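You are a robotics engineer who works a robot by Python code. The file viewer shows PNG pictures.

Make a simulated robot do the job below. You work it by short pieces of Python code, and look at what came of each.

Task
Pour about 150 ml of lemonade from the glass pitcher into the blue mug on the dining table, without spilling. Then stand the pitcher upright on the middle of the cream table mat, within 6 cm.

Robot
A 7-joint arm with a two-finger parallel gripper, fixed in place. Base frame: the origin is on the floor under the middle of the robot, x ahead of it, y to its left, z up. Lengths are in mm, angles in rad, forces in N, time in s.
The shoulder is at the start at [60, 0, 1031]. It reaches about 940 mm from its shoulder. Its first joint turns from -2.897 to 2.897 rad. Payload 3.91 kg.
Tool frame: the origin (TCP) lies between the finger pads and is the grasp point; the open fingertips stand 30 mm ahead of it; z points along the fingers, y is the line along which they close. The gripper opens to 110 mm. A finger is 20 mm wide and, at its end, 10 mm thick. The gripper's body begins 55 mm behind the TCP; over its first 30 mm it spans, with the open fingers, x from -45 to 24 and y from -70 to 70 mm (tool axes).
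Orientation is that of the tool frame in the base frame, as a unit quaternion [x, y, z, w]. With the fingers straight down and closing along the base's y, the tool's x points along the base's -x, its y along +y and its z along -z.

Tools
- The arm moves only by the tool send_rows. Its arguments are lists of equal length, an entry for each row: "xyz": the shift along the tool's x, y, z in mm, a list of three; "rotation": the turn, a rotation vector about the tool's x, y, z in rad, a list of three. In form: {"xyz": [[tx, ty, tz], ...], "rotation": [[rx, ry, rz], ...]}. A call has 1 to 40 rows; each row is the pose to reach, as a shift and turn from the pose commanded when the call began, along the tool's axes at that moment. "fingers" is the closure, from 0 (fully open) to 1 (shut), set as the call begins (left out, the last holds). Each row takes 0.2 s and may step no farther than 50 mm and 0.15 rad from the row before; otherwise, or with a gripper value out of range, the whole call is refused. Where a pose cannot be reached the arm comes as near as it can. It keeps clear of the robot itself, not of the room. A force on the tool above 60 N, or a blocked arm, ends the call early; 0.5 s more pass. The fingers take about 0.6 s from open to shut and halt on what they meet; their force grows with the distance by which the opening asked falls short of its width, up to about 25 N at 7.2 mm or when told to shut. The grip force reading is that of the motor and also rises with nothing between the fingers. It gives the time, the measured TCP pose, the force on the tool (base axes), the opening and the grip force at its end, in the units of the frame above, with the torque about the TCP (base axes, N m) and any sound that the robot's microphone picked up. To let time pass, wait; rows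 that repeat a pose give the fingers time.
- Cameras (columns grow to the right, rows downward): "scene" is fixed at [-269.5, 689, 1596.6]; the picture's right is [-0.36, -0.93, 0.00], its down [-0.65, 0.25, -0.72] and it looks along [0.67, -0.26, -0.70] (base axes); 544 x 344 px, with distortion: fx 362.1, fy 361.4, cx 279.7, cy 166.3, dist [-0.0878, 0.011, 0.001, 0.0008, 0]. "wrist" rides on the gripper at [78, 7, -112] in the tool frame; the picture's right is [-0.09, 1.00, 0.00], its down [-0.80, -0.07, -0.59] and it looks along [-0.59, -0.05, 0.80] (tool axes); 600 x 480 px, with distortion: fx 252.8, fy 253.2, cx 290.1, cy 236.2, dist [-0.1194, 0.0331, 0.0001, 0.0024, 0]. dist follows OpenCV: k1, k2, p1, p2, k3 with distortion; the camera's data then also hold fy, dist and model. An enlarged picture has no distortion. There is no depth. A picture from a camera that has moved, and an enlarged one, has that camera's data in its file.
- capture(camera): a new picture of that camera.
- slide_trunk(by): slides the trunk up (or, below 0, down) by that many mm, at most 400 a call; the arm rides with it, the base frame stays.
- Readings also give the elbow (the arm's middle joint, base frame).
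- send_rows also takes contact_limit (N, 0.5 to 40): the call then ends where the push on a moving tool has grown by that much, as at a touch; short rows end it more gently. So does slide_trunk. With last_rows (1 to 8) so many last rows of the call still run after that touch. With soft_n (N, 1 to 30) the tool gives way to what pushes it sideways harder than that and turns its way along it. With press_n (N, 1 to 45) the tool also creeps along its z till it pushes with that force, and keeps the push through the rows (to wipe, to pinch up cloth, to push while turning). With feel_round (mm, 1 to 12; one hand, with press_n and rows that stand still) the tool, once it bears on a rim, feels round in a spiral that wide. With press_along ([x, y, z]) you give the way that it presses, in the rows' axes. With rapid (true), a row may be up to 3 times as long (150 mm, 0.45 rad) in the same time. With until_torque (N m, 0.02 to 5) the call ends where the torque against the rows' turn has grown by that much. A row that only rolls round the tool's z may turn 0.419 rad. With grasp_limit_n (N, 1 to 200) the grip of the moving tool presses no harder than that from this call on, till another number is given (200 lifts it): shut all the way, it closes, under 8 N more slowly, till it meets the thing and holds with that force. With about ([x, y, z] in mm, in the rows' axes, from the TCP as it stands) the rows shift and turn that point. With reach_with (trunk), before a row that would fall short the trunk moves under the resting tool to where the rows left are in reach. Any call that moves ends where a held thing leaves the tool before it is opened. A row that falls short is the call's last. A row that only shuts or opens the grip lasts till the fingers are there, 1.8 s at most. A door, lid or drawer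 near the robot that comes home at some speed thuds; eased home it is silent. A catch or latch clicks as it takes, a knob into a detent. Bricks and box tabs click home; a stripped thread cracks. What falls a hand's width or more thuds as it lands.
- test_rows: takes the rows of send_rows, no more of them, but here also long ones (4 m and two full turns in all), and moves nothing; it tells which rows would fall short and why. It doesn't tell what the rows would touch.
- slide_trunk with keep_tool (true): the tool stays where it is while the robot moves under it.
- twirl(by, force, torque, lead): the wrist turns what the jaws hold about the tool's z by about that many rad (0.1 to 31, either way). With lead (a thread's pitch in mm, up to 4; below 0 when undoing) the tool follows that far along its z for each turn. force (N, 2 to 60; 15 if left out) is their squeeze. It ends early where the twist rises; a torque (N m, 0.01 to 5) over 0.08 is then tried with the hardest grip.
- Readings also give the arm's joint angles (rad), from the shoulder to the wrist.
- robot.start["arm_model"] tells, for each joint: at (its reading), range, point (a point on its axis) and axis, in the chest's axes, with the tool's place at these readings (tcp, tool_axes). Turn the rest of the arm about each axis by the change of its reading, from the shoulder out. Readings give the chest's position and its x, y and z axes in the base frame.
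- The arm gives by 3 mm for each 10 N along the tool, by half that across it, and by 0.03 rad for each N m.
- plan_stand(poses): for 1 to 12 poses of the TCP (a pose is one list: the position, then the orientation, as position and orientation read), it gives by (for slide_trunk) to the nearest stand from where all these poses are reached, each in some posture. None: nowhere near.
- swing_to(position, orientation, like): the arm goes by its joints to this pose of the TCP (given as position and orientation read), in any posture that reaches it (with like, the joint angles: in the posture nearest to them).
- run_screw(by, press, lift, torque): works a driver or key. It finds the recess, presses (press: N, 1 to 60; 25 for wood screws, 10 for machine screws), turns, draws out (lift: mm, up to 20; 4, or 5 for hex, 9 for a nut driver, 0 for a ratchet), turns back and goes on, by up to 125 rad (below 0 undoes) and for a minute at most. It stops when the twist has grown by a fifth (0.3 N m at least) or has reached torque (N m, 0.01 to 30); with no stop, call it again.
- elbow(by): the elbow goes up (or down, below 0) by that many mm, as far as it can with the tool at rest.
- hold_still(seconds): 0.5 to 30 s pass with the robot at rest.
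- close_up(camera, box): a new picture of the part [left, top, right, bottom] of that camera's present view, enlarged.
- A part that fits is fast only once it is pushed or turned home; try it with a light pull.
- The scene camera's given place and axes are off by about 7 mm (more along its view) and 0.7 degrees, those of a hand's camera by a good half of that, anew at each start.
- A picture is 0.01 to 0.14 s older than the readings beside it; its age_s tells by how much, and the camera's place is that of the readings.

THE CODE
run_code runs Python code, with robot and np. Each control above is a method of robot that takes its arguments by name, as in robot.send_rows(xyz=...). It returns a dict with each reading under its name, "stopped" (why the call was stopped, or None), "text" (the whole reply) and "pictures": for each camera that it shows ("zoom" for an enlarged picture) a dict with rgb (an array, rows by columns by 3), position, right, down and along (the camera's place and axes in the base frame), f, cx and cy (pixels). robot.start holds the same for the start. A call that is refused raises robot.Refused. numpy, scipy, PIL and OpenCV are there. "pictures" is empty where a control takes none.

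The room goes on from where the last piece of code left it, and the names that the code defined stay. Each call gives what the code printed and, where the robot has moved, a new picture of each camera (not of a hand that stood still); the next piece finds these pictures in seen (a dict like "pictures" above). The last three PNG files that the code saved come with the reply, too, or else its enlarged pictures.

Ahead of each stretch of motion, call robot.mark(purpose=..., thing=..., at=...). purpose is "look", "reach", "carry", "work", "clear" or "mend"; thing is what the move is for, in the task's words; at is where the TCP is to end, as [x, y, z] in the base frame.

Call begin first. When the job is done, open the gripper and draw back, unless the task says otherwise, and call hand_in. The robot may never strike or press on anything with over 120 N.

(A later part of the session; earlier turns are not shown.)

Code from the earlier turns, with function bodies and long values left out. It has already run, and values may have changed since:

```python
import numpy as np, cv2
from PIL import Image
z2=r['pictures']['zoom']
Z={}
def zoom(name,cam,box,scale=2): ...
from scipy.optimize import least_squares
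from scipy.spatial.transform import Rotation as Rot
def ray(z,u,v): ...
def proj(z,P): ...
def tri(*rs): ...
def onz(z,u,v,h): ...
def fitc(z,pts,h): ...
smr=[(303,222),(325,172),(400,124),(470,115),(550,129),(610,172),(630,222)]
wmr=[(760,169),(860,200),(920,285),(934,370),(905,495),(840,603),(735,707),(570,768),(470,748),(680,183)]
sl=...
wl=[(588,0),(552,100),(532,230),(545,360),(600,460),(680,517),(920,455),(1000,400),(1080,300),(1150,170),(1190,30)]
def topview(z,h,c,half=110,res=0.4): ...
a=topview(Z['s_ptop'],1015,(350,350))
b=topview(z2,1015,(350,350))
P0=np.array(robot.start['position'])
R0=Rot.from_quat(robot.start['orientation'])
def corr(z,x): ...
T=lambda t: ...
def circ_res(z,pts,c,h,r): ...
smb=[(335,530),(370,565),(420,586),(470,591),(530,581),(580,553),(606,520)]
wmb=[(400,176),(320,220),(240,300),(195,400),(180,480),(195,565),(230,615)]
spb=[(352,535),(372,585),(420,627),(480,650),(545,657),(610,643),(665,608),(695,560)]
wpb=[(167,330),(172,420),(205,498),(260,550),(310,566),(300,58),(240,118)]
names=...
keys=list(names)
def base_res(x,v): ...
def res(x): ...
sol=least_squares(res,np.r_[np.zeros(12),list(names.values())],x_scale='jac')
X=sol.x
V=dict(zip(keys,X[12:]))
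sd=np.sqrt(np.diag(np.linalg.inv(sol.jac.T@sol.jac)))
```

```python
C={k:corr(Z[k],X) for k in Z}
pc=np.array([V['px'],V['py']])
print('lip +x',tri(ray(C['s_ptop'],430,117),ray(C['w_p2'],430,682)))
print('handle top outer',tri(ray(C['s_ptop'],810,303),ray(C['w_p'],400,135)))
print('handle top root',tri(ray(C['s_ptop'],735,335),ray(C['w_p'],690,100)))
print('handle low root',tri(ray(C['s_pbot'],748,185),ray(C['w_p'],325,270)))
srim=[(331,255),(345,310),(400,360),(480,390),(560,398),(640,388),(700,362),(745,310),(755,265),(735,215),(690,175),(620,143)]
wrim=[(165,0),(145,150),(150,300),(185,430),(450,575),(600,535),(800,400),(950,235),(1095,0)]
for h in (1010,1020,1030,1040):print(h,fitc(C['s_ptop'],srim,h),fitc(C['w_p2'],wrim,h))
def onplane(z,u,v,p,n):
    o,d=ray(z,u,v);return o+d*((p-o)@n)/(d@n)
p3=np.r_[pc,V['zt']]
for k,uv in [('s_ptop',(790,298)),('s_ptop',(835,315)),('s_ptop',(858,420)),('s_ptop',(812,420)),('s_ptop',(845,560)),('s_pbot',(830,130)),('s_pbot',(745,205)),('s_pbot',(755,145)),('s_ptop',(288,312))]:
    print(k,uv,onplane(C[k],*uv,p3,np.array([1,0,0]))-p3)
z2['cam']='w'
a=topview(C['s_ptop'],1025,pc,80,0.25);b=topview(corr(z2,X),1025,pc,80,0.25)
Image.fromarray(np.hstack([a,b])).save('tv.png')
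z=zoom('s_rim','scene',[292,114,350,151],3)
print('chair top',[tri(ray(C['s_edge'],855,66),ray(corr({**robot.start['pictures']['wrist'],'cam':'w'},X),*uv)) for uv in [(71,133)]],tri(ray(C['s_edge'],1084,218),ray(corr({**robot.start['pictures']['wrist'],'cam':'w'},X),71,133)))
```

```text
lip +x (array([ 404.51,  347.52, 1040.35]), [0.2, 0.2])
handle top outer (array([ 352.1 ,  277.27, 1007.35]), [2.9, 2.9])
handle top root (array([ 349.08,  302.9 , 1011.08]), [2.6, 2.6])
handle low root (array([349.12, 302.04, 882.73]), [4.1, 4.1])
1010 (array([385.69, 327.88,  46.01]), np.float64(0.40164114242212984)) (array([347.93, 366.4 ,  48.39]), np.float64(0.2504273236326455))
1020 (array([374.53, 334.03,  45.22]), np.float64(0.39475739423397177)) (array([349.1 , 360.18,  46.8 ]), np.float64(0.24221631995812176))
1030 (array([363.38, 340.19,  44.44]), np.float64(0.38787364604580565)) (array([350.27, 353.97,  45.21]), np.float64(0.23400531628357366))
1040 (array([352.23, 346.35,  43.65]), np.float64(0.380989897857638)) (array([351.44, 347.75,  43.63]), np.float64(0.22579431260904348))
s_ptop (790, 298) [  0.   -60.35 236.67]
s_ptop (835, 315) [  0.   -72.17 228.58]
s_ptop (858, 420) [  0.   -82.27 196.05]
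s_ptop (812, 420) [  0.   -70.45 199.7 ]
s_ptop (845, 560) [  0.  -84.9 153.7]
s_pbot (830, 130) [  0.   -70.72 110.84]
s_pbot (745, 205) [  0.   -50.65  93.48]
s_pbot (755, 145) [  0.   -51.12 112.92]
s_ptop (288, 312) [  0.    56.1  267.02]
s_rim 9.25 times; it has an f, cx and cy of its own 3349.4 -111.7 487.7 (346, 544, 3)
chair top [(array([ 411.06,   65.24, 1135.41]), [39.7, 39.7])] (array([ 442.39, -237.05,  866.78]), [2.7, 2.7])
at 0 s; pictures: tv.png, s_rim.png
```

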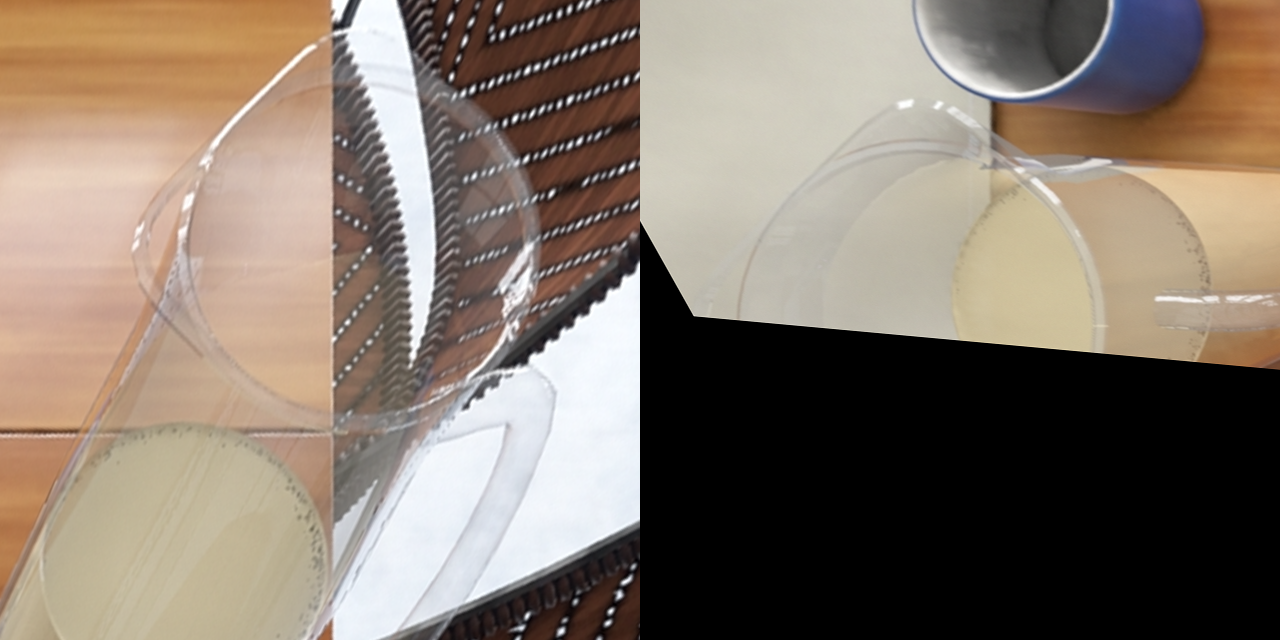

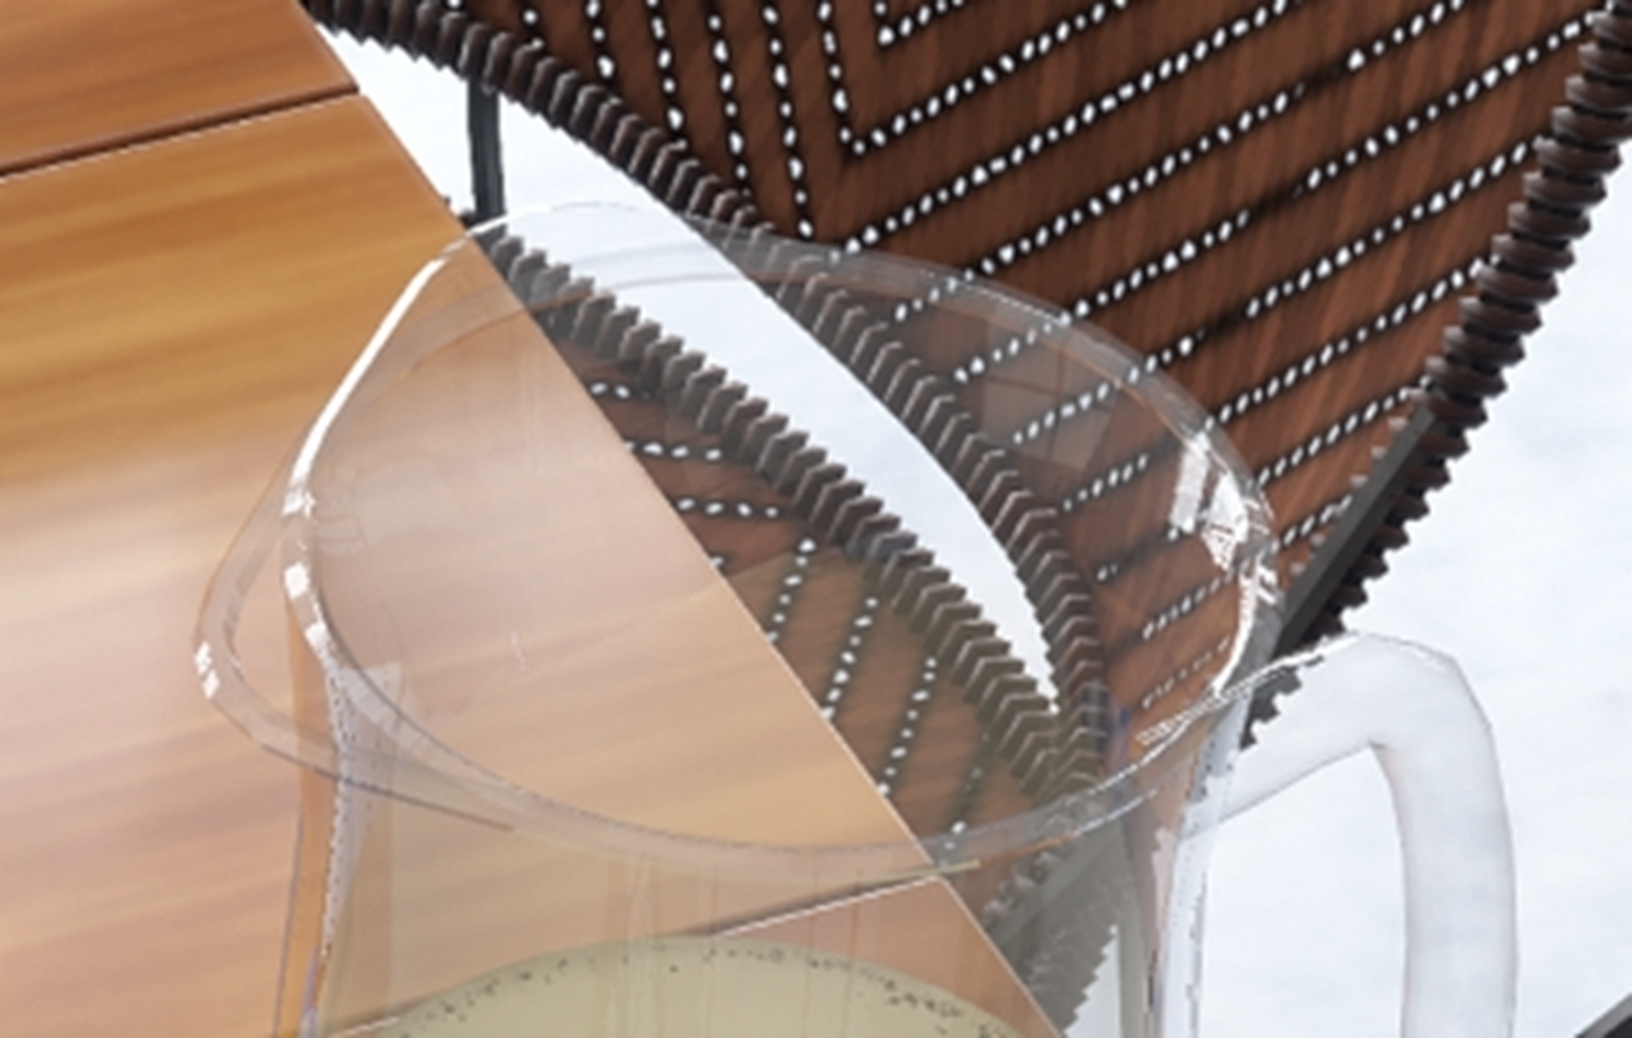

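```python
AM=robot.start['arm_model'];Q0=np.array(AM['at']);RG=np.array(AM['range'])
def fk(q,chest=1041.):
    Rr=np.eye(3);t=np.zeros(3);pts=[]
    for i in range(7):
        p=np.array(AM['point'][i]);a=np.array(AM['axis'][i]);a=a/np.linalg.norm(a)
        pts.append(Rr@p+t)
        Ri=Rot.from_rotvec(a*(q[i]-Q0[i])).as_matrix()
        t=t+Rr@(p-Ri@p);Rr=Rr@Ri
    off=np.array([0,0,chest])
    return Rr@np.array(AM['tcp'])+t+off,Rot.from_matrix(Rr@np.array(AM['tool_axes']).T),np.array(pts)+off
def ik(P,R,q0,chest=1041.):
    def f(q):
        p,r,_=fk(q,chest);return np.r_[(p-P),300*(r*R.inv()).as_rotvec(),2*(q-q0)]
    s=least_squares(f,np.clip(q0,RG[:,0]+1e-3,RG[:,1]-1e-3),bounds=(RG[:,0],RG[:,1]))
    return s.x,np.linalg.norm(s.fun[:6])
Rdn=Rot.from_matrix(np.array([[0,0,-1],[0,1,0],[1,0,0]]).T)
Rup=Rot.from_matrix(np.array([[0,0,1],[0,-1,0],[1,0,0]]).T)
Rz=lambda d:Rot.from_euler('z',d,degrees=True)
Rx=lambda d:Rot.from_euler('x',d,degrees=True)
Ry=lambda d:Rot.from_euler('y',d,degrees=True)
for nm,roll in (('dn',0),('up+',180),('up-',-180)):
    q=Q0.copy()
    for s in np.linspace(0,1,15):
        q,e=ik(P0+(np.array([245,347,925])-P0)*s,Ry(-90*s)*R0*Rz(roll*s),q)
    Rg=Ry(-90)*R0*Rz(roll)
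    print(nm,'pre',q,round(e,1),fk(q)[2][3])
    for lab,P,R in [('grasp',(350,347,925),Rg),('mid',(400,300,960),Rx(-30)*Rg),('pour',(455,282,900),Rx(-70)*Rg),('back',(440,300,1000),Rg),('place',(371,675,928),Rz(25)*Rg)]:
        q,e=ik(np.array(P),R,q);print('  ',lab,q,round(e,1),fk(q)[2][3])
print(robot.plan_stand(poses=[[245,347,925,*Rdn.as_quat()],[350,347,925,*Rdn.as_quat()],[455,282,900,*(Rx(-70)*Rdn).as_quat()],[371,675,928,*(Rz(25)*Rdn).as_quat()]])['text'])
# side view of the handle plane
z=zoom('s_handle','scene',[295,115,375,200],1);z['cam']='s';cz=corr(z,X)
ii,jj=np.mgrid[0:1000,0:600]
uv=proj(cz,np.stack([np.full(ii.size,350.5),347.3-(jj.ravel()*0.2),777.5+270-ii.ravel()*0.2],1)).reshape(1000,600,2).astype(np.float32)
im=cv2.remap(z['rgb'],uv[...,0],uv[...,1],cv2.INTER_CUBIC)
for h in range(80,270,20):cv2.line(im,(0,(270-h)*5),(600,(270-h)*5),(0,255,0),1);cv2.putText(im,str(h),(0,(270-h)*5),0,0.5,(0,0,0))
for r_ in range(20,120,20):cv2.line(im,(r_*5,0),(r_*5,1000),(0,255,0),1)
Image.fromarray(im).save('side.png')
zoom('s_rob','scene',[300,100,544,344])
```

```text
dn pre [-1.07  0.9   0.61  2.29 -1.7   2.01  3.  ] 19.2 [ 193.96  288.48 1247.29]
   grasp [-0.91  0.88  0.46  2.28 -1.96  1.88  2.98] 0.0 [ 238.7   259.14 1252.17]
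   mid [-0.85  0.72  0.33  2.4  -2.06  1.73  2.47] 0.0 [ 233.77  215.49 1299.06]
   pour [-0.88  0.88  0.1   2.31 -2.2   1.66  1.91] 0.0 [ 257.53  246.99 1250.  ]
   back [-0.74  0.61  0.34  2.36 -2.15  1.63  2.87] 0.0 [ 232.87  174.62 1328.35]
   place [-1.15  1.12  0.34  1.38 -2.3   1.35  2.45] 0.0 [ 194.1   332.01 1168.53]
up+ pre [ 0.59 -1.29  2.11  2.31  2.19 -0.64  2.76] 0.0 [-228.85  234.44 1122.01]
   grasp [ 0.81 -1.47  1.98  2.27  1.91 -0.38  3.  ] 3.4 [-176.95  298.33 1060.88]
   mid [ 0.99 -1.3   1.98  2.4   1.25 -0.52  3.  ] 0.0 [-114.94  327.7  1124.21]
   pour [ 1.18 -1.47  2.07  2.31  1.09 -0.57  2.59] 0.0 [ -53.74  363.79 1057.66]
   back [ 1.58 -0.63  2.57  2.33  1.18 -1.15  3.  ] 18.9 [  81.87  249.34 1324.42]
   place [ 1.43 -1.18  2.57  1.38  1.37 -0.86  2.73] 0.0 [  31.07  363.21 1150.07]
up- pre [-1.31  0.84  0.35  2.31 -1.6   1.83 -0.03] 0.0 [ 127.88  300.01 1262.26]
   grasp [-1.14  0.82  0.2   2.28 -1.87  1.7  -0.09] 0.0 [ 178.26  278.95 1268.41]
   mid [-1.09  0.69  0.06  2.4  -2.01  1.58 -0.6 ] 0.0 [ 182.8   240.1  1306.37]
   pour [-1.1   0.88 -0.12  2.31 -2.13  1.51 -1.14] 0.0 [ 209.06  279.32 1249.47]
   back [-0.99  0.58  0.05  2.36 -2.1   1.49 -0.19] 0.0 [ 188.38  201.04 1334.23]
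   place [-1.28  1.09  0.12  1.38 -2.18  1.25 -0.61] 0.0 [ 156.    341.59 1177.  ]
by: 0.0
s_handle 4.03 times; it has an f, cx and cy of its own 1458.4 47.8 208.7 (346, 544, 3)
s_rob 1.33 times; it has an f, cx and cy of its own 480.2 140.9 92.9 (346, 544, 3)
at 0 s; pictures: scene, wrist, s_handle.png, side.png, s_rob.png
```

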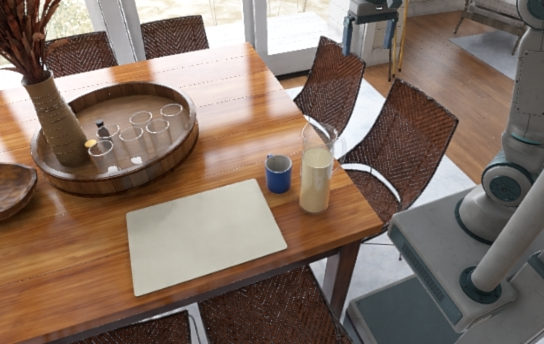

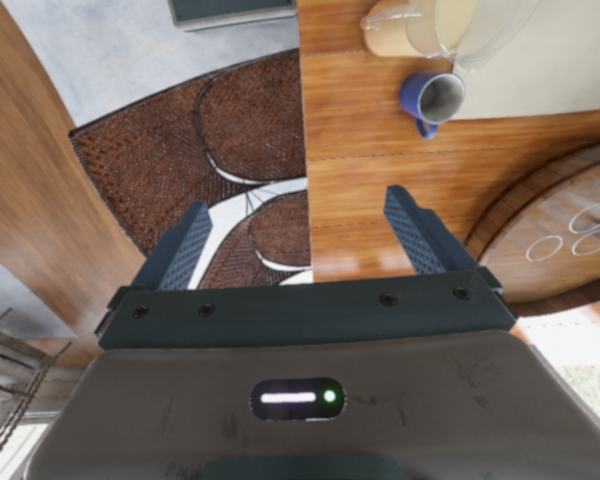

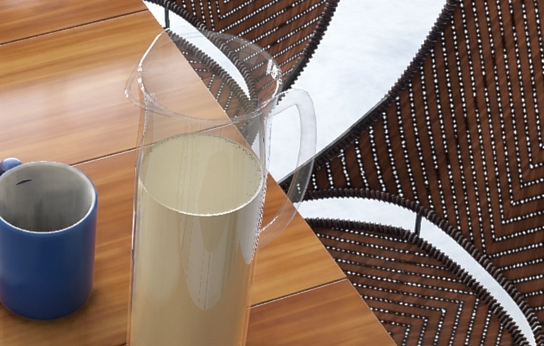

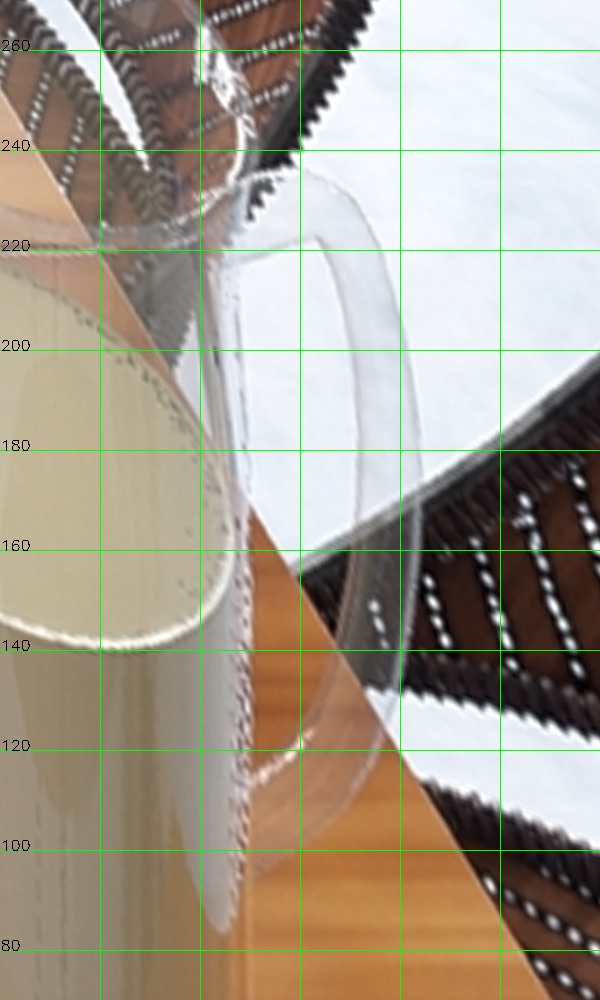

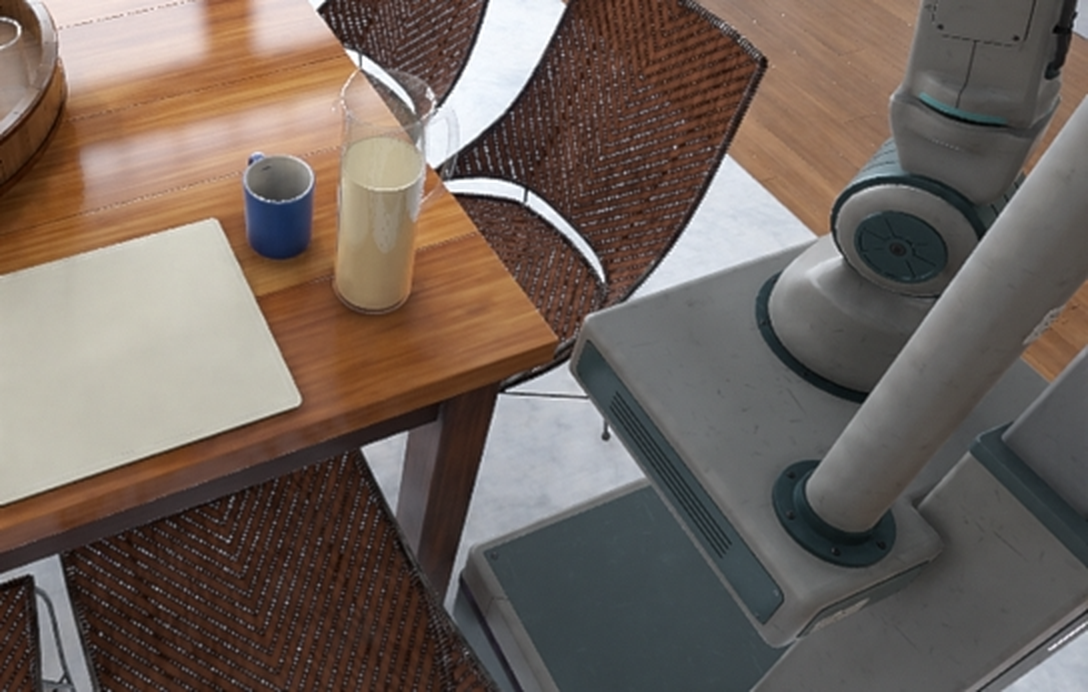

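```python
from scipy.spatial.transform import Slerp
Z['s_rob']['cam']='s';cr=corr(Z['s_rob'],X)
print('table corner',onz(cr,559,339,777.5),'platform corner',onz(cr,585,318,872),'pole',onz(cr,835,510,872))
CMD=[P0.copy(),R0]
def rows(poses):
    P,R=CMD;xyz=[];rot=[];prev=np.zeros(3)
    for p,r in poses:
        xyz.append(R.inv().apply(np.array(p)-P).tolist())
        v=(R.inv()*r).as_rotvec();n=np.linalg.norm(v)
        if n>2:
            v2=v*(n-2*np.pi)/n
            if np.linalg.norm(v2-prev)<np.linalg.norm(v-prev):v=v2
        rot.append(v.tolist());prev=v
    return dict(xyz=xyz,rotation=rot)
def steps(poses):
    ps=[tuple(CMD)]+list(poses)
    return np.array([np.linalg.norm(b[0]-a[0]) for a,b in zip(ps,ps[1:])]),np.array([(a[1].inv()*b[1]).magnitude() for a,b in zip(ps,ps[1:])])
LAST=robot.start
def go(poses,**k):
    global LAST
    r=robot.send_rows(**rows(poses),**k);LAST=r
    if r['stopped']: CMD[:]=[np.array(r['position']),Rot.from_quat(r['orientation'])]
    else: CMD[:]=[np.array(poses[-1][0],float),poses[-1][1]]
    print(r['text']);return r
def ease(s,a=0.25):
    s=min(max(s,0),1);v=1/(1-a)
    if s<a:return v*(s/2-a/(2*np.pi)*np.sin(np.pi*s/a))
    if s>1-a:return 1-ease(1-s,a)
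    return v*(s-a/2)
def bez(cp,s):
    cp=np.array(cp,float)
    while len(cp)>1:cp=cp[:-1]*(1-s)+cp[1:]*s
    return cp[0]
Rd0=Rot.from_quat([0,1,0,0])
N=40
cp=[P0,(330,190,1215),(215,345,1170),(225,347,900),(258,347.3,858)]
path=[]
for i in range(1,N+1):
    s=i/N;u=ease(s/0.85,0.18)
    path.append((bez(cp,ease(s,0.2)),Ry(-90*u)*Rd0*Rz(-180*u)))
print([a.max() for a in steps(path)])
HP=np.array([(x,y,z) for x in(-10,10) for y in (-70,-55,55,70) for z in (30,0,-30)]+[(x,y,z) for x in(-45,24) for y in (-70,0,70) for z in (-55,-110)]+[(100,y,z) for y in(-15,30) for z in(-90,-135)],float)
q=Q0.copy()
for i,(p,r) in enumerate(path):
    q,e=ik(p,r,q);w=p+r.apply(HP)
    def dc(c,rad,top):
        dr=np.maximum(np.linalg.norm(w[:,:2]-c,axis=1)-rad,0);return np.hypot(dr,np.maximum(w[:,2]-top,0)).min()
    if i%3==0:print(i,p,q,round(e,1),round(dc(pc,45,1042)),round(dc(pc+[0,-65],22,1015)),fk(q)[2][5],fk(q)[2][3])
print(robot.test_rows(**rows(path))['text'])
```

```text
table corner [211.98 194.23 777.5 ] platform corner [169.16 214.58 872.  ] pole [-69.4  138.97 872.  ]
[np.float64(18.61736831381892), np.float64(0.1259697128533171)]
0 [ 461.09  173.03 1208.51] [-0.41  0.12 -0.    1.54 -0.    1.48  0.41] 0.0 169 185 [ 460.74  173.05 1413.51] [ 137.67   33.47 1408.48]
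3 [ 449.43  174.96 1208.92] [-0.42  0.07  0.02  1.61 -0.03  1.41  0.31] 0.0 162 177 [ 436.2   174.97 1413.5 ] [ 117.25   26.14 1412.74]
6 [ 413.07  185.8  1207.68] [-0.47 -0.08  0.07  1.79 -0.11  1.24  0.12] 0.0 142 157 [ 367.84  185.78 1407.63] [  65.71    5.53 1417.89]
9 [ 368.87  207.73 1198.71] [-0.55 -0.21  0.15  1.96 -0.25  1.09  0.  ] 0.0 119 136 [ 290.66  207.68 1388.21] [  21.3   -17.2  1415.62]
12 [ 329.68  234.49 1179.85] [-0.62 -0.28  0.28  2.11 -0.43  0.98 -0.03] 0.0 94 113 [ 220.73  234.41 1353.5 ] [  -2.24  -31.66 1411.54]
15 [ 296.87  262.3  1150.59] [-0.66 -0.27  0.45  2.24 -0.68  0.91  0.02] 0.0 75 92 [ 160.28  262.21 1303.46] [  -4.59  -29.45 1411.33]
18 [ 271.21  288.27 1111.56] [-0.7  -0.16  0.64  2.34 -1.    0.97  0.16] 0.0 65 77 [ 110.88  288.17 1239.3 ] [  21.74   -2.86 1416.04]
21 [ 253.11  310.35 1064.56] [-0.81  0.09  0.75  2.4  -1.29  1.22  0.28] 0.0 45 69 [  73.59  310.25 1163.54] [  83.46   61.41 1412.26]
24 [ 242.56  327.28 1012.54] [-0.98  0.4   0.7   2.42 -1.48  1.52  0.27] 0.0 23 66 [  48.96  327.2  1079.94] [ 137.    157.35 1375.38]
27 [239.18 338.63 959.63] [-1.13  0.68  0.57  2.38 -1.58  1.75  0.17] 0.0 42 61 [ 37.   338.58 993.52] [ 154.72  246.22 1312.1 ]
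30 [242.17 344.82 911.11] [-1.22  0.9   0.45  2.31 -1.63  1.89  0.05] 0.0 48 56 [ 37.27 344.79 917.29] [ 154.87  304.11 1246.52]
33 [250.04 347.01 874.41] [-1.23  1.02  0.4   2.25 -1.67  1.91  0.05] 0.0 44 48 [ 45.04 346.99 874.51] [ 158.85  326.79 1206.96]
36 [256.68 347.29 859.84] [-1.23  1.05  0.38  2.23 -1.69  1.91  0.07] 0.0 39 42 [ 51.68 347.27 859.94] [ 163.05  332.22 1193.48]
39 [258.  347.3 858. ] [-1.23  1.06  0.37  2.23 -1.69  1.91  0.07] 0.0 38 40 [ 53.   347.28 858.1 ] [ 163.83  332.74 1191.84]
every row is in reach
at 0 s; pictures: scene, wrist
```

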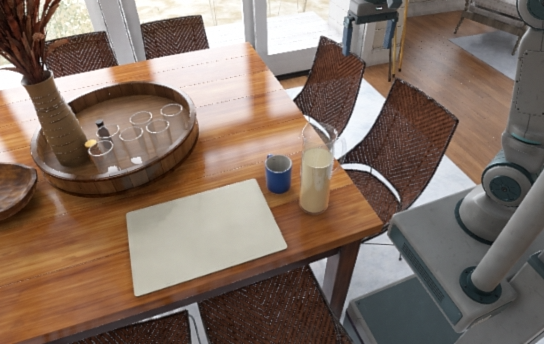

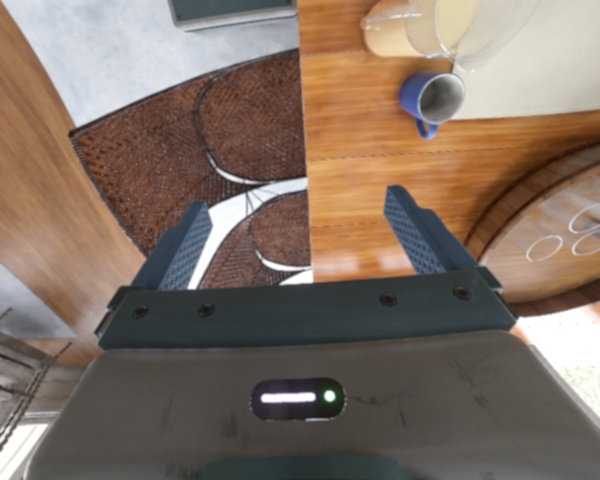

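```python
N=36
cp=[P0,(320,185,1222),(175,345,1180),(210,347,895),(256,347.3,858)]
path=[]
for i in range(1,N+1):
    s=i/N;u=ease(s/0.87,0.18)
    path.append((bez(cp,ease(s,0.2)),Ry(-90*u)*Rd0*Rz(-180*u)))
print([a.max() for a in steps(path)])
m=[]
for p,r in path:
    w=p+r.apply(HP);m.append(dc(pc,45,1042))
print(np.round(m))
t=robot.test_rows(**rows(path))['text'];print(t)
if 'every row' in t and min(m)>35 and steps(path)[1].max()<0.149:
    robot.mark(purpose='reach',thing='glass pitcher',at=[347,347,856])
    r=go(path,fingers=0)
```

```text
[np.float64(21.149489354423846), np.float64(0.13674614614552946)]
[169. 168. 165. 160. 154. 147. 140. 133. 125. 117. 109. 102.  96.  92.  88.  85.  84.  82.  66.  52.  43.  39.  43.  48.  53.  56.  58.  57.  54.
  51.  47.  44.  41.  40.  40.  40.]
every row is in reach
t: 7.9
position: [254.0, 347.5, 858.1]
orientation: [0.708, -0.002, 0.706, 0.001]
wrist_force: [0.7, 0.8, -0.3]
torque: [-0.01, 0.0, -0.05]
grip_width: 110.1
grip_force: 0.1
joint angles: [-1.424, 1.009, 0.182, 2.229, -1.604, 1.723, 0.084]
elbow: [102.9, 339.9, 1201.8]
joints allow a turn about the tool's z of: [2.967, -2.967]
trunk travel left (down, up): [-476.0, 134.0]
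chest position: [-0.1, 0.0, 1035.6]
chest axes: [[1.0, 0.0, 0.0], [0.0, 1.0, -0.0003], [0.0, 0.0003, 1.0]]
at 8 s; pictures: scene, wrist
```

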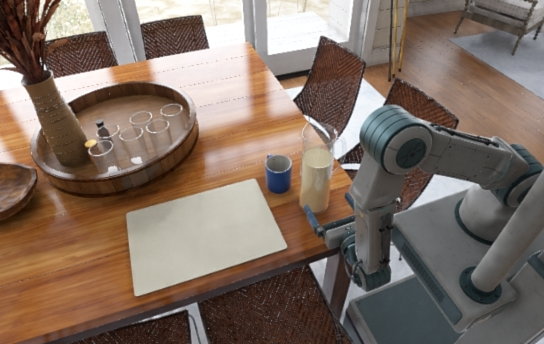

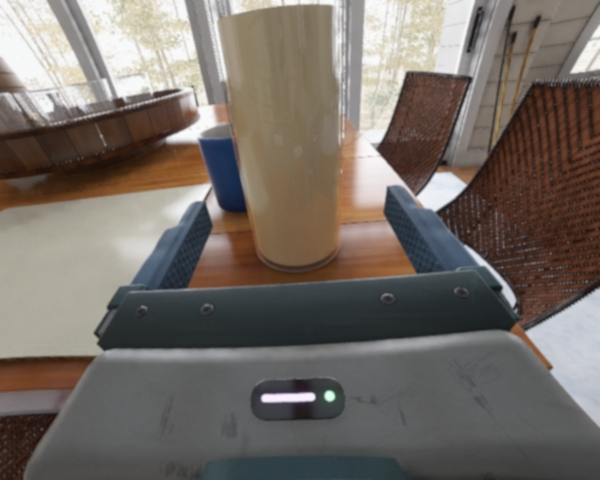

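```python
def Zm(name,cam,box,scale=2):
    z=zoom(name,cam,box,scale);z['cam']=cam[0];return z
Zm('w2_h','wrist',[300,30,425,150])
Zm('w2_b','wrist',[190,120,390,280])
Zm('s2_hand','scene',[270,170,430,310])
r=robot.hold_still(seconds=2);print(r['text']);F0=np.array(r['wrist_force']);T0=np.array(r['torque'])
```

```text
w2_h 3.44 times; it has an f, cx and cy of its own 869.7 28.9 778.8 (479, 600, 3)
w2_b 2.87 times; it has an f, cx and cy of its own 725.8 301.6 349.2 (479, 600, 3)
s2_hand 2.40 times; it has an f, cx and cy of its own 867.4 98.8 -8.9 (346, 544, 3)
t: 9.9
position: [253.9, 347.5, 858.1]
orientation: [0.709, -0.002, 0.705, 0.001]
wrist_force: [-0.2, -0.4, -1.3]
mean force: [-0.17, -0.06, -0.01]
torque: [0.01, 0.0, 0.0]
grip_width: 110.1
grip_force: 0.0
joint angles: [-1.424, 1.009, 0.182, 2.229, -1.604, 1.723, 0.084]
elbow: [102.9, 339.9, 1201.8]
trunk travel left (down, up): [-476.0, 134.0]
chest position: [-0.1, 0.0, 1035.6]
chest axes: [[1.0, 0.0, 0.0], [0.0, 1.0, -0.0003], [0.0, 0.0003, 1.0]]
at 10 s; pictures: scene, wrist, w2_h.png, w2_b.png, s2_hand.png
```

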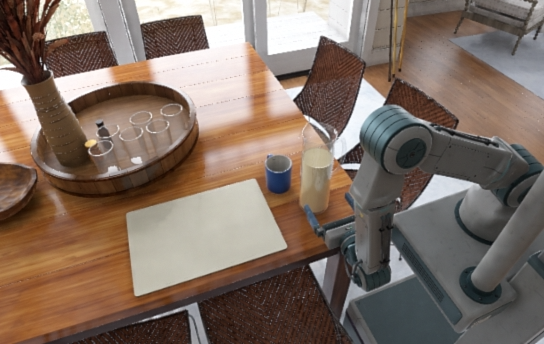

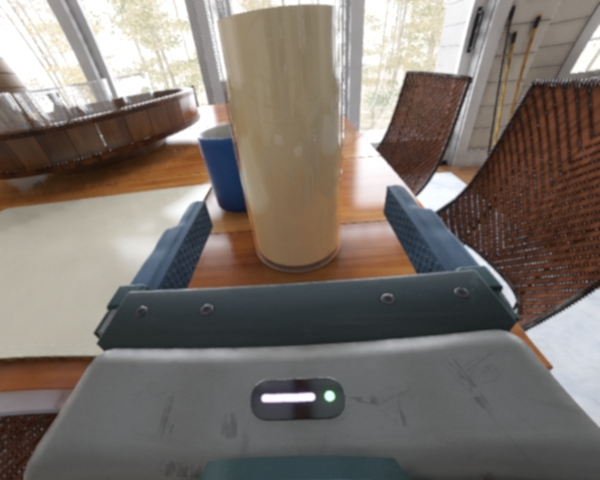

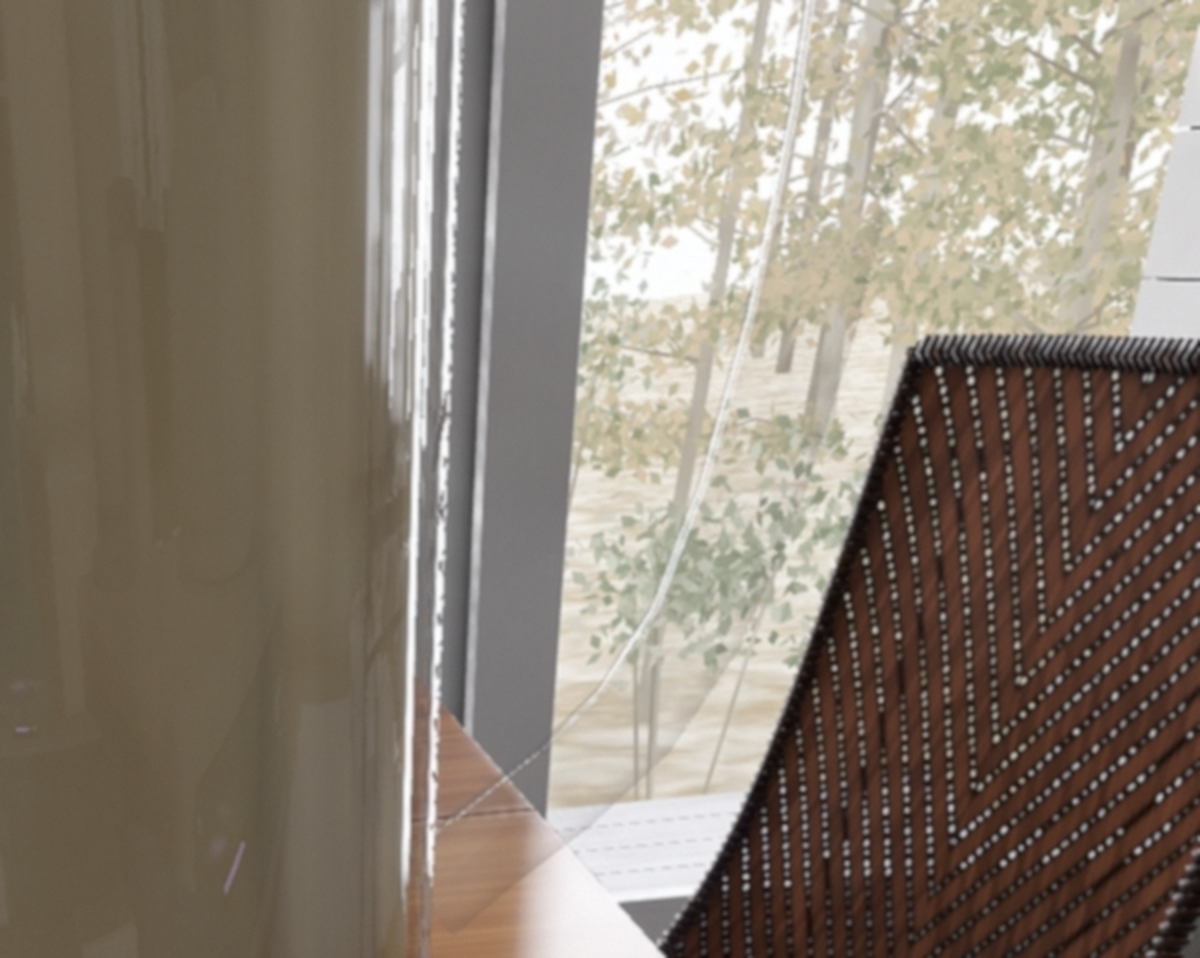

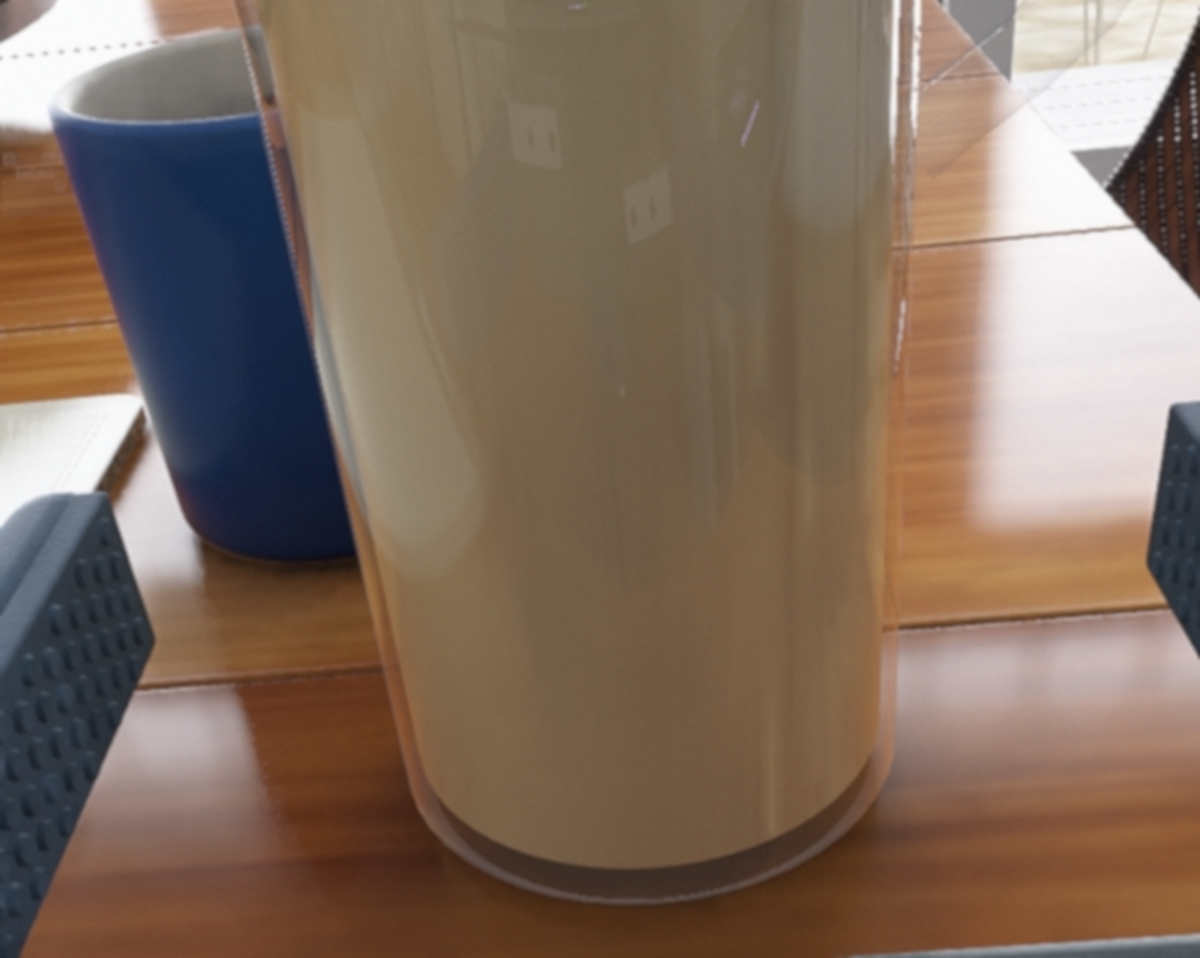

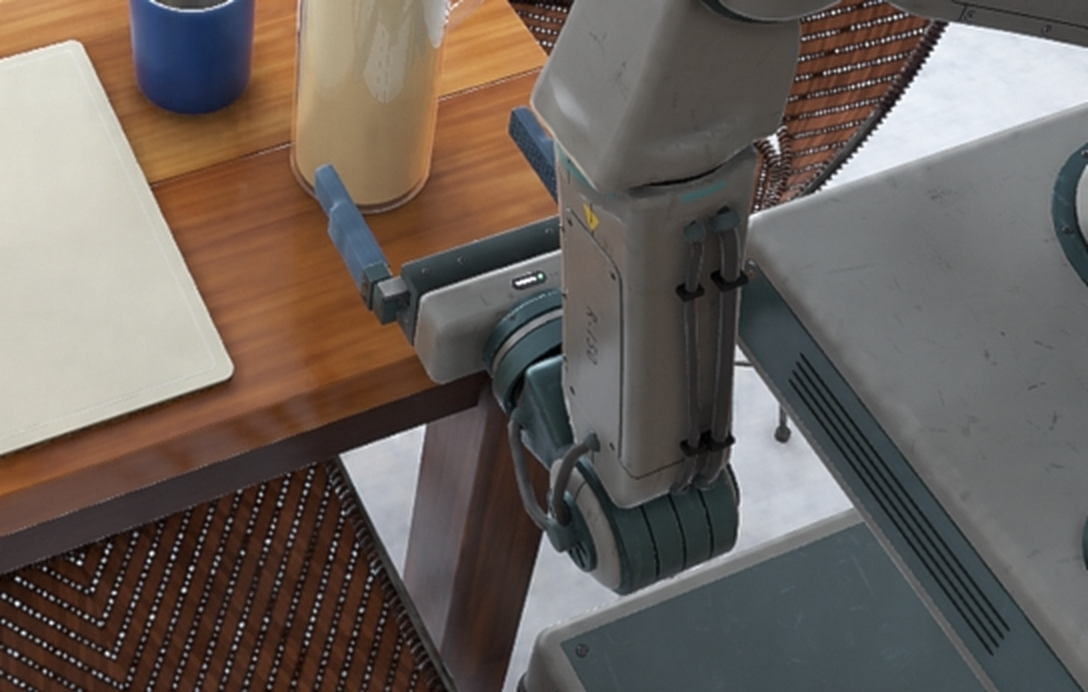

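```python
w2pb=[(425,822),(470,864),(550,895),(640,905),(730,894),(810,862),(865,818)]
w2lb=[(440,797),(480,832),(550,860),(630,868),(720,858),(800,826),(855,783)]
w2mb=[(205,542),(250,558),(300,562),(350,559)]
w2mr=[(51,110),(80,68),(150,42),(230,29)]
def sil(z,uv,c):
    o,d=ray(z,*uv);n=np.array([-d[1],d[0]]);n/=np.linalg.norm(n);t=((c-o[:2])@d[:2])/(d[:2]@d[:2])
    return (o[:2]-c)@n,o[2]+t*d[2]
keys2=keys+['lb','lbr','pr']
def res2(x):
    v=dict(zip(keys2,x[12:]));r=base_res(x,v);b=corr(Z['w2_b'],x);h=corr(Z['w2_h'],x);zt=v['zt']
    u=np.array([v['ux'],v['uy']]);p=np.array([v['px'],v['py']])
    r+=[circ_res(b,w2pb,p,zt+2,v['pbr']),circ_res(b,w2lb,p,v['lb'],v['lbr']),circ_res(b,w2mb,u,zt+3,v['ubr'])/1.5,circ_res(b,w2mr,u,v['uh'],v['ur'])/3]
    r.append((proj(b,np.array([v['x2'],v['ye2'],zt]))[0]-(1135,226))/3)
    r.append([(onz(b,*uv,zt)[0]-v['x1'])/1.5 for uv in [(140,688),(1160,609)]])
    r.append([abs(sil(b,uv,p)[0])-v['pr'] for uv in [(236,5),(315,350),(385,680),(921,10),(898,680)]])
    return np.concatenate(r)
sol=least_squares(res2,np.r_[X,785,39,43],x_scale='jac')
X=sol.x;V=dict(zip(keys2,X[12:]));sd=np.sqrt(np.diag(np.linalg.inv(sol.jac.T@sol.jac)))
print(X[:3],np.degrees(X[3:6]),X[6:9],np.degrees(X[9:12]),sol.cost)
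print({k:(round(float(V[k]),1),round(float(s),1)) for k,s in zip(keys2,sd[12:])})
pc=np.array([V['px'],V['py']]);p3=np.r_[pc,V['zt']];b=corr(Z['w2_b'],X);h=corr(Z['w2_h'],X)
print('outer',[np.round(sil(b,uv,pc),1) for uv in [(236,5),(315,350),(385,680),(921,10),(898,680)]],np.round(sil(h,(466,5),pc),1))
print('liq',[np.round(sil(b,uv,pc),1) for uv in [(260,5),(405,680),(901,10),(879,680)]],np.round(sil(h,(438,5),pc),1))
for uv in [(440,950),(565,845),(690,725),(440,825),(650,610),(805,20)]:print(uv,onplane(h,*uv,p3,np.array([1,0,0]))-p3)
```

```text
[-0.56  1.02  1.89] [ 0.52 -0.43 -0.04] [-4.07 -2.08  2.94] [0.16 0.12 0.2 ] 12.846340489095178
{'zt': (777.3, 1.3), 'ye': (197.1, 0.8), 'x1': (378.8, 1.2), 'x2': (577.8, 1.8), 'x3': (756.7, 2.6), 'ye2': (196.8, 0.7), 'ye3': (197.6, 1.2), 'sa': (45.8, 0.4), 'sb': (25.1, 0.3), 'sx': (22.3, 0.7), 'sz': (-63.4, 0.7), 'lx': (23.3, 1.3), 'ly': (6.4, 0.3), 'lz': (-87.3, 0.8), 'mx': (489.3, 1.3), 'my': (421.4, 0.6), 'mz': (858.4, 1.3), 'cx': (370.5, 1.7), 'cy': (678.3, 1.2), 'ma': (-0.0, 0.0), 'mw': (139.0, 0.8), 'ml': (198.9, 0.8), 'ux': (454.6, 1.2), 'uy': (418.9, 0.5), 'uh': (872.9, 1.0), 'ur': (39.2, 0.3), 'ubr': (37.0, 0.5), 'px': (349.5, 0.9), 'py': (349.3, 0.3), 'pl': (961.8, 1.0), 'plr': (39.9, 0.2), 'pbr': (42.6, 0.4), 'lb': (784.8, 1.9), 'lbr': (40.3, 1.3), 'pr': (42.8, 0.5)}
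outer [array([ 43. , 903.9]), array([ 42.7, 859.4]), array([ 43.3, 802.4]), array([-42.3, 895.1]), array([-42.4, 792.6])] [-42.5 951.5]
liq [array([ 40.2, 903.4]), array([ 40.1, 801.2]), array([-39.9, 895.1]), array([-39.4, 792.1])] [-40.2 951.7]
(440, 950) [  0.   -44.14  92.81]
(565, 845) [  0.   -57.56 103.14]
(690, 725) [  0.   -69.91 114.3 ]
(440, 825) [  0.   -43.61 106.57]
(650, 610) [  0.   -64.43 125.78]
(805, 20) [  0.   -72.9  171.03]
at 10 s; pictures: none, as the robot has not moved
```

```python
robot.mark(purpose='reach',thing='glass pitcher',at=[349.5,349.2,853])
cp=[CMD[0],(275,349.2,853),(300,349.2,853),(349.5,349.2,853)]
N=10
r=go([(bez(cp,ease(i/N,0.35)),Rup) for i in range(1,N+1)])
Zm('w3','wrist',[120,60,480,348])
```

```text
t: 12.3
position: [348.2, 349.7, 851.5]
orientation: [0.709, -0.002, 0.706, 0.001]
wrist_force: [1.1, -0.1, 0.3]
torque: [0.01, 0.02, -0.02]
grip_width: 110.1
grip_force: 0.1
joint angles: [-1.292, 1.016, 0.047, 2.185, -1.819, 1.62, 0.049]
elbow: [157.4, 329.4, 1198.1]
joints allow a turn about the tool's z of: [2.967, -2.967]
trunk travel left (down, up): [-476.0, 134.0]
chest position: [0.0, 0.0, 1035.6]
chest axes: [[1.0, 0.0, -0.0001], [0.0, 1.0, -0.0003], [0.0001, 0.0003, 1.0]]
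w3 1.51 times; it has an f, cx and cy of its own 381.0 285.1 295.2 (479, 600, 3)
at 12 s; pictures: scene, wrist, w3.png
```

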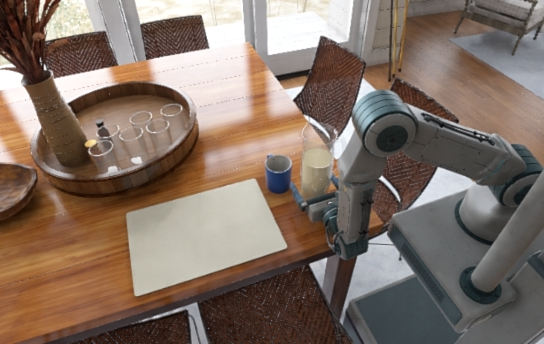

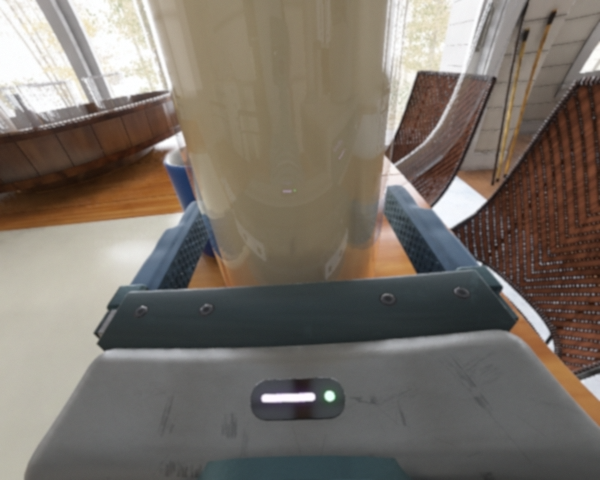

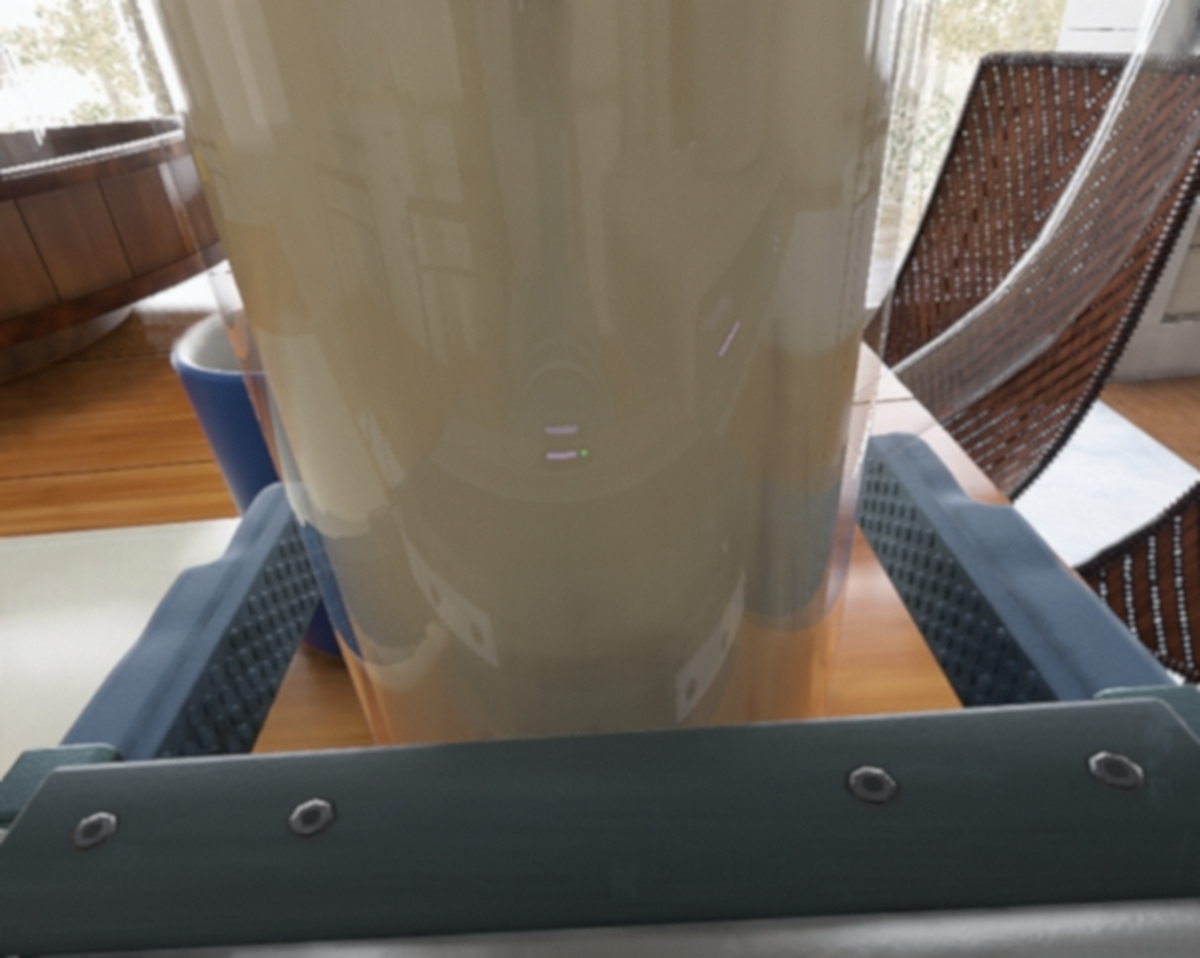

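```python
w=corr(Z['w3'],X);print([np.round(sil(w,uv,pc),1) for uv in [(165,150),(370,740),(895,50),(840,640)]])
r=go([tuple(CMD)],fingers=1)
Zm('w4','wrist',[120,60,480,348])
```

```text
[array([ 42.7, 925.4]), array([ 43.6, 837.2]), array([-39. , 926.8]), array([-42.5, 849.2])]
t: 13.4
position: [348.2, 350.1, 851.6]
orientation: [0.709, -0.002, 0.705, 0.0]
wrist_force: [-0.6, -1.0, -0.5]
mean force: [-0.15, -0.14, -0.08]
torque: [-0.02, -0.05, 0.18]
grip_width: 84.8
grip_force: 24.7
joint angles: [-1.292, 1.016, 0.047, 2.185, -1.82, 1.618, 0.049]
elbow: [157.4, 329.4, 1198.1]
joints allow a turn about the tool's z of: [2.967, -2.967]
trunk travel left (down, up): [-476.0, 134.0]
chest position: [-0.1, -0.1, 1035.6]
chest axes: [[1.0, 0.0, 0.0], [0.0, 1.0, -0.0002], [0.0, 0.0002, 1.0]]
w4 1.51 times; it has an f, cx and cy of its own 381.0 285.1 295.2 (479, 600, 3)
at 13 s; pictures: scene, wrist, w4.png
```

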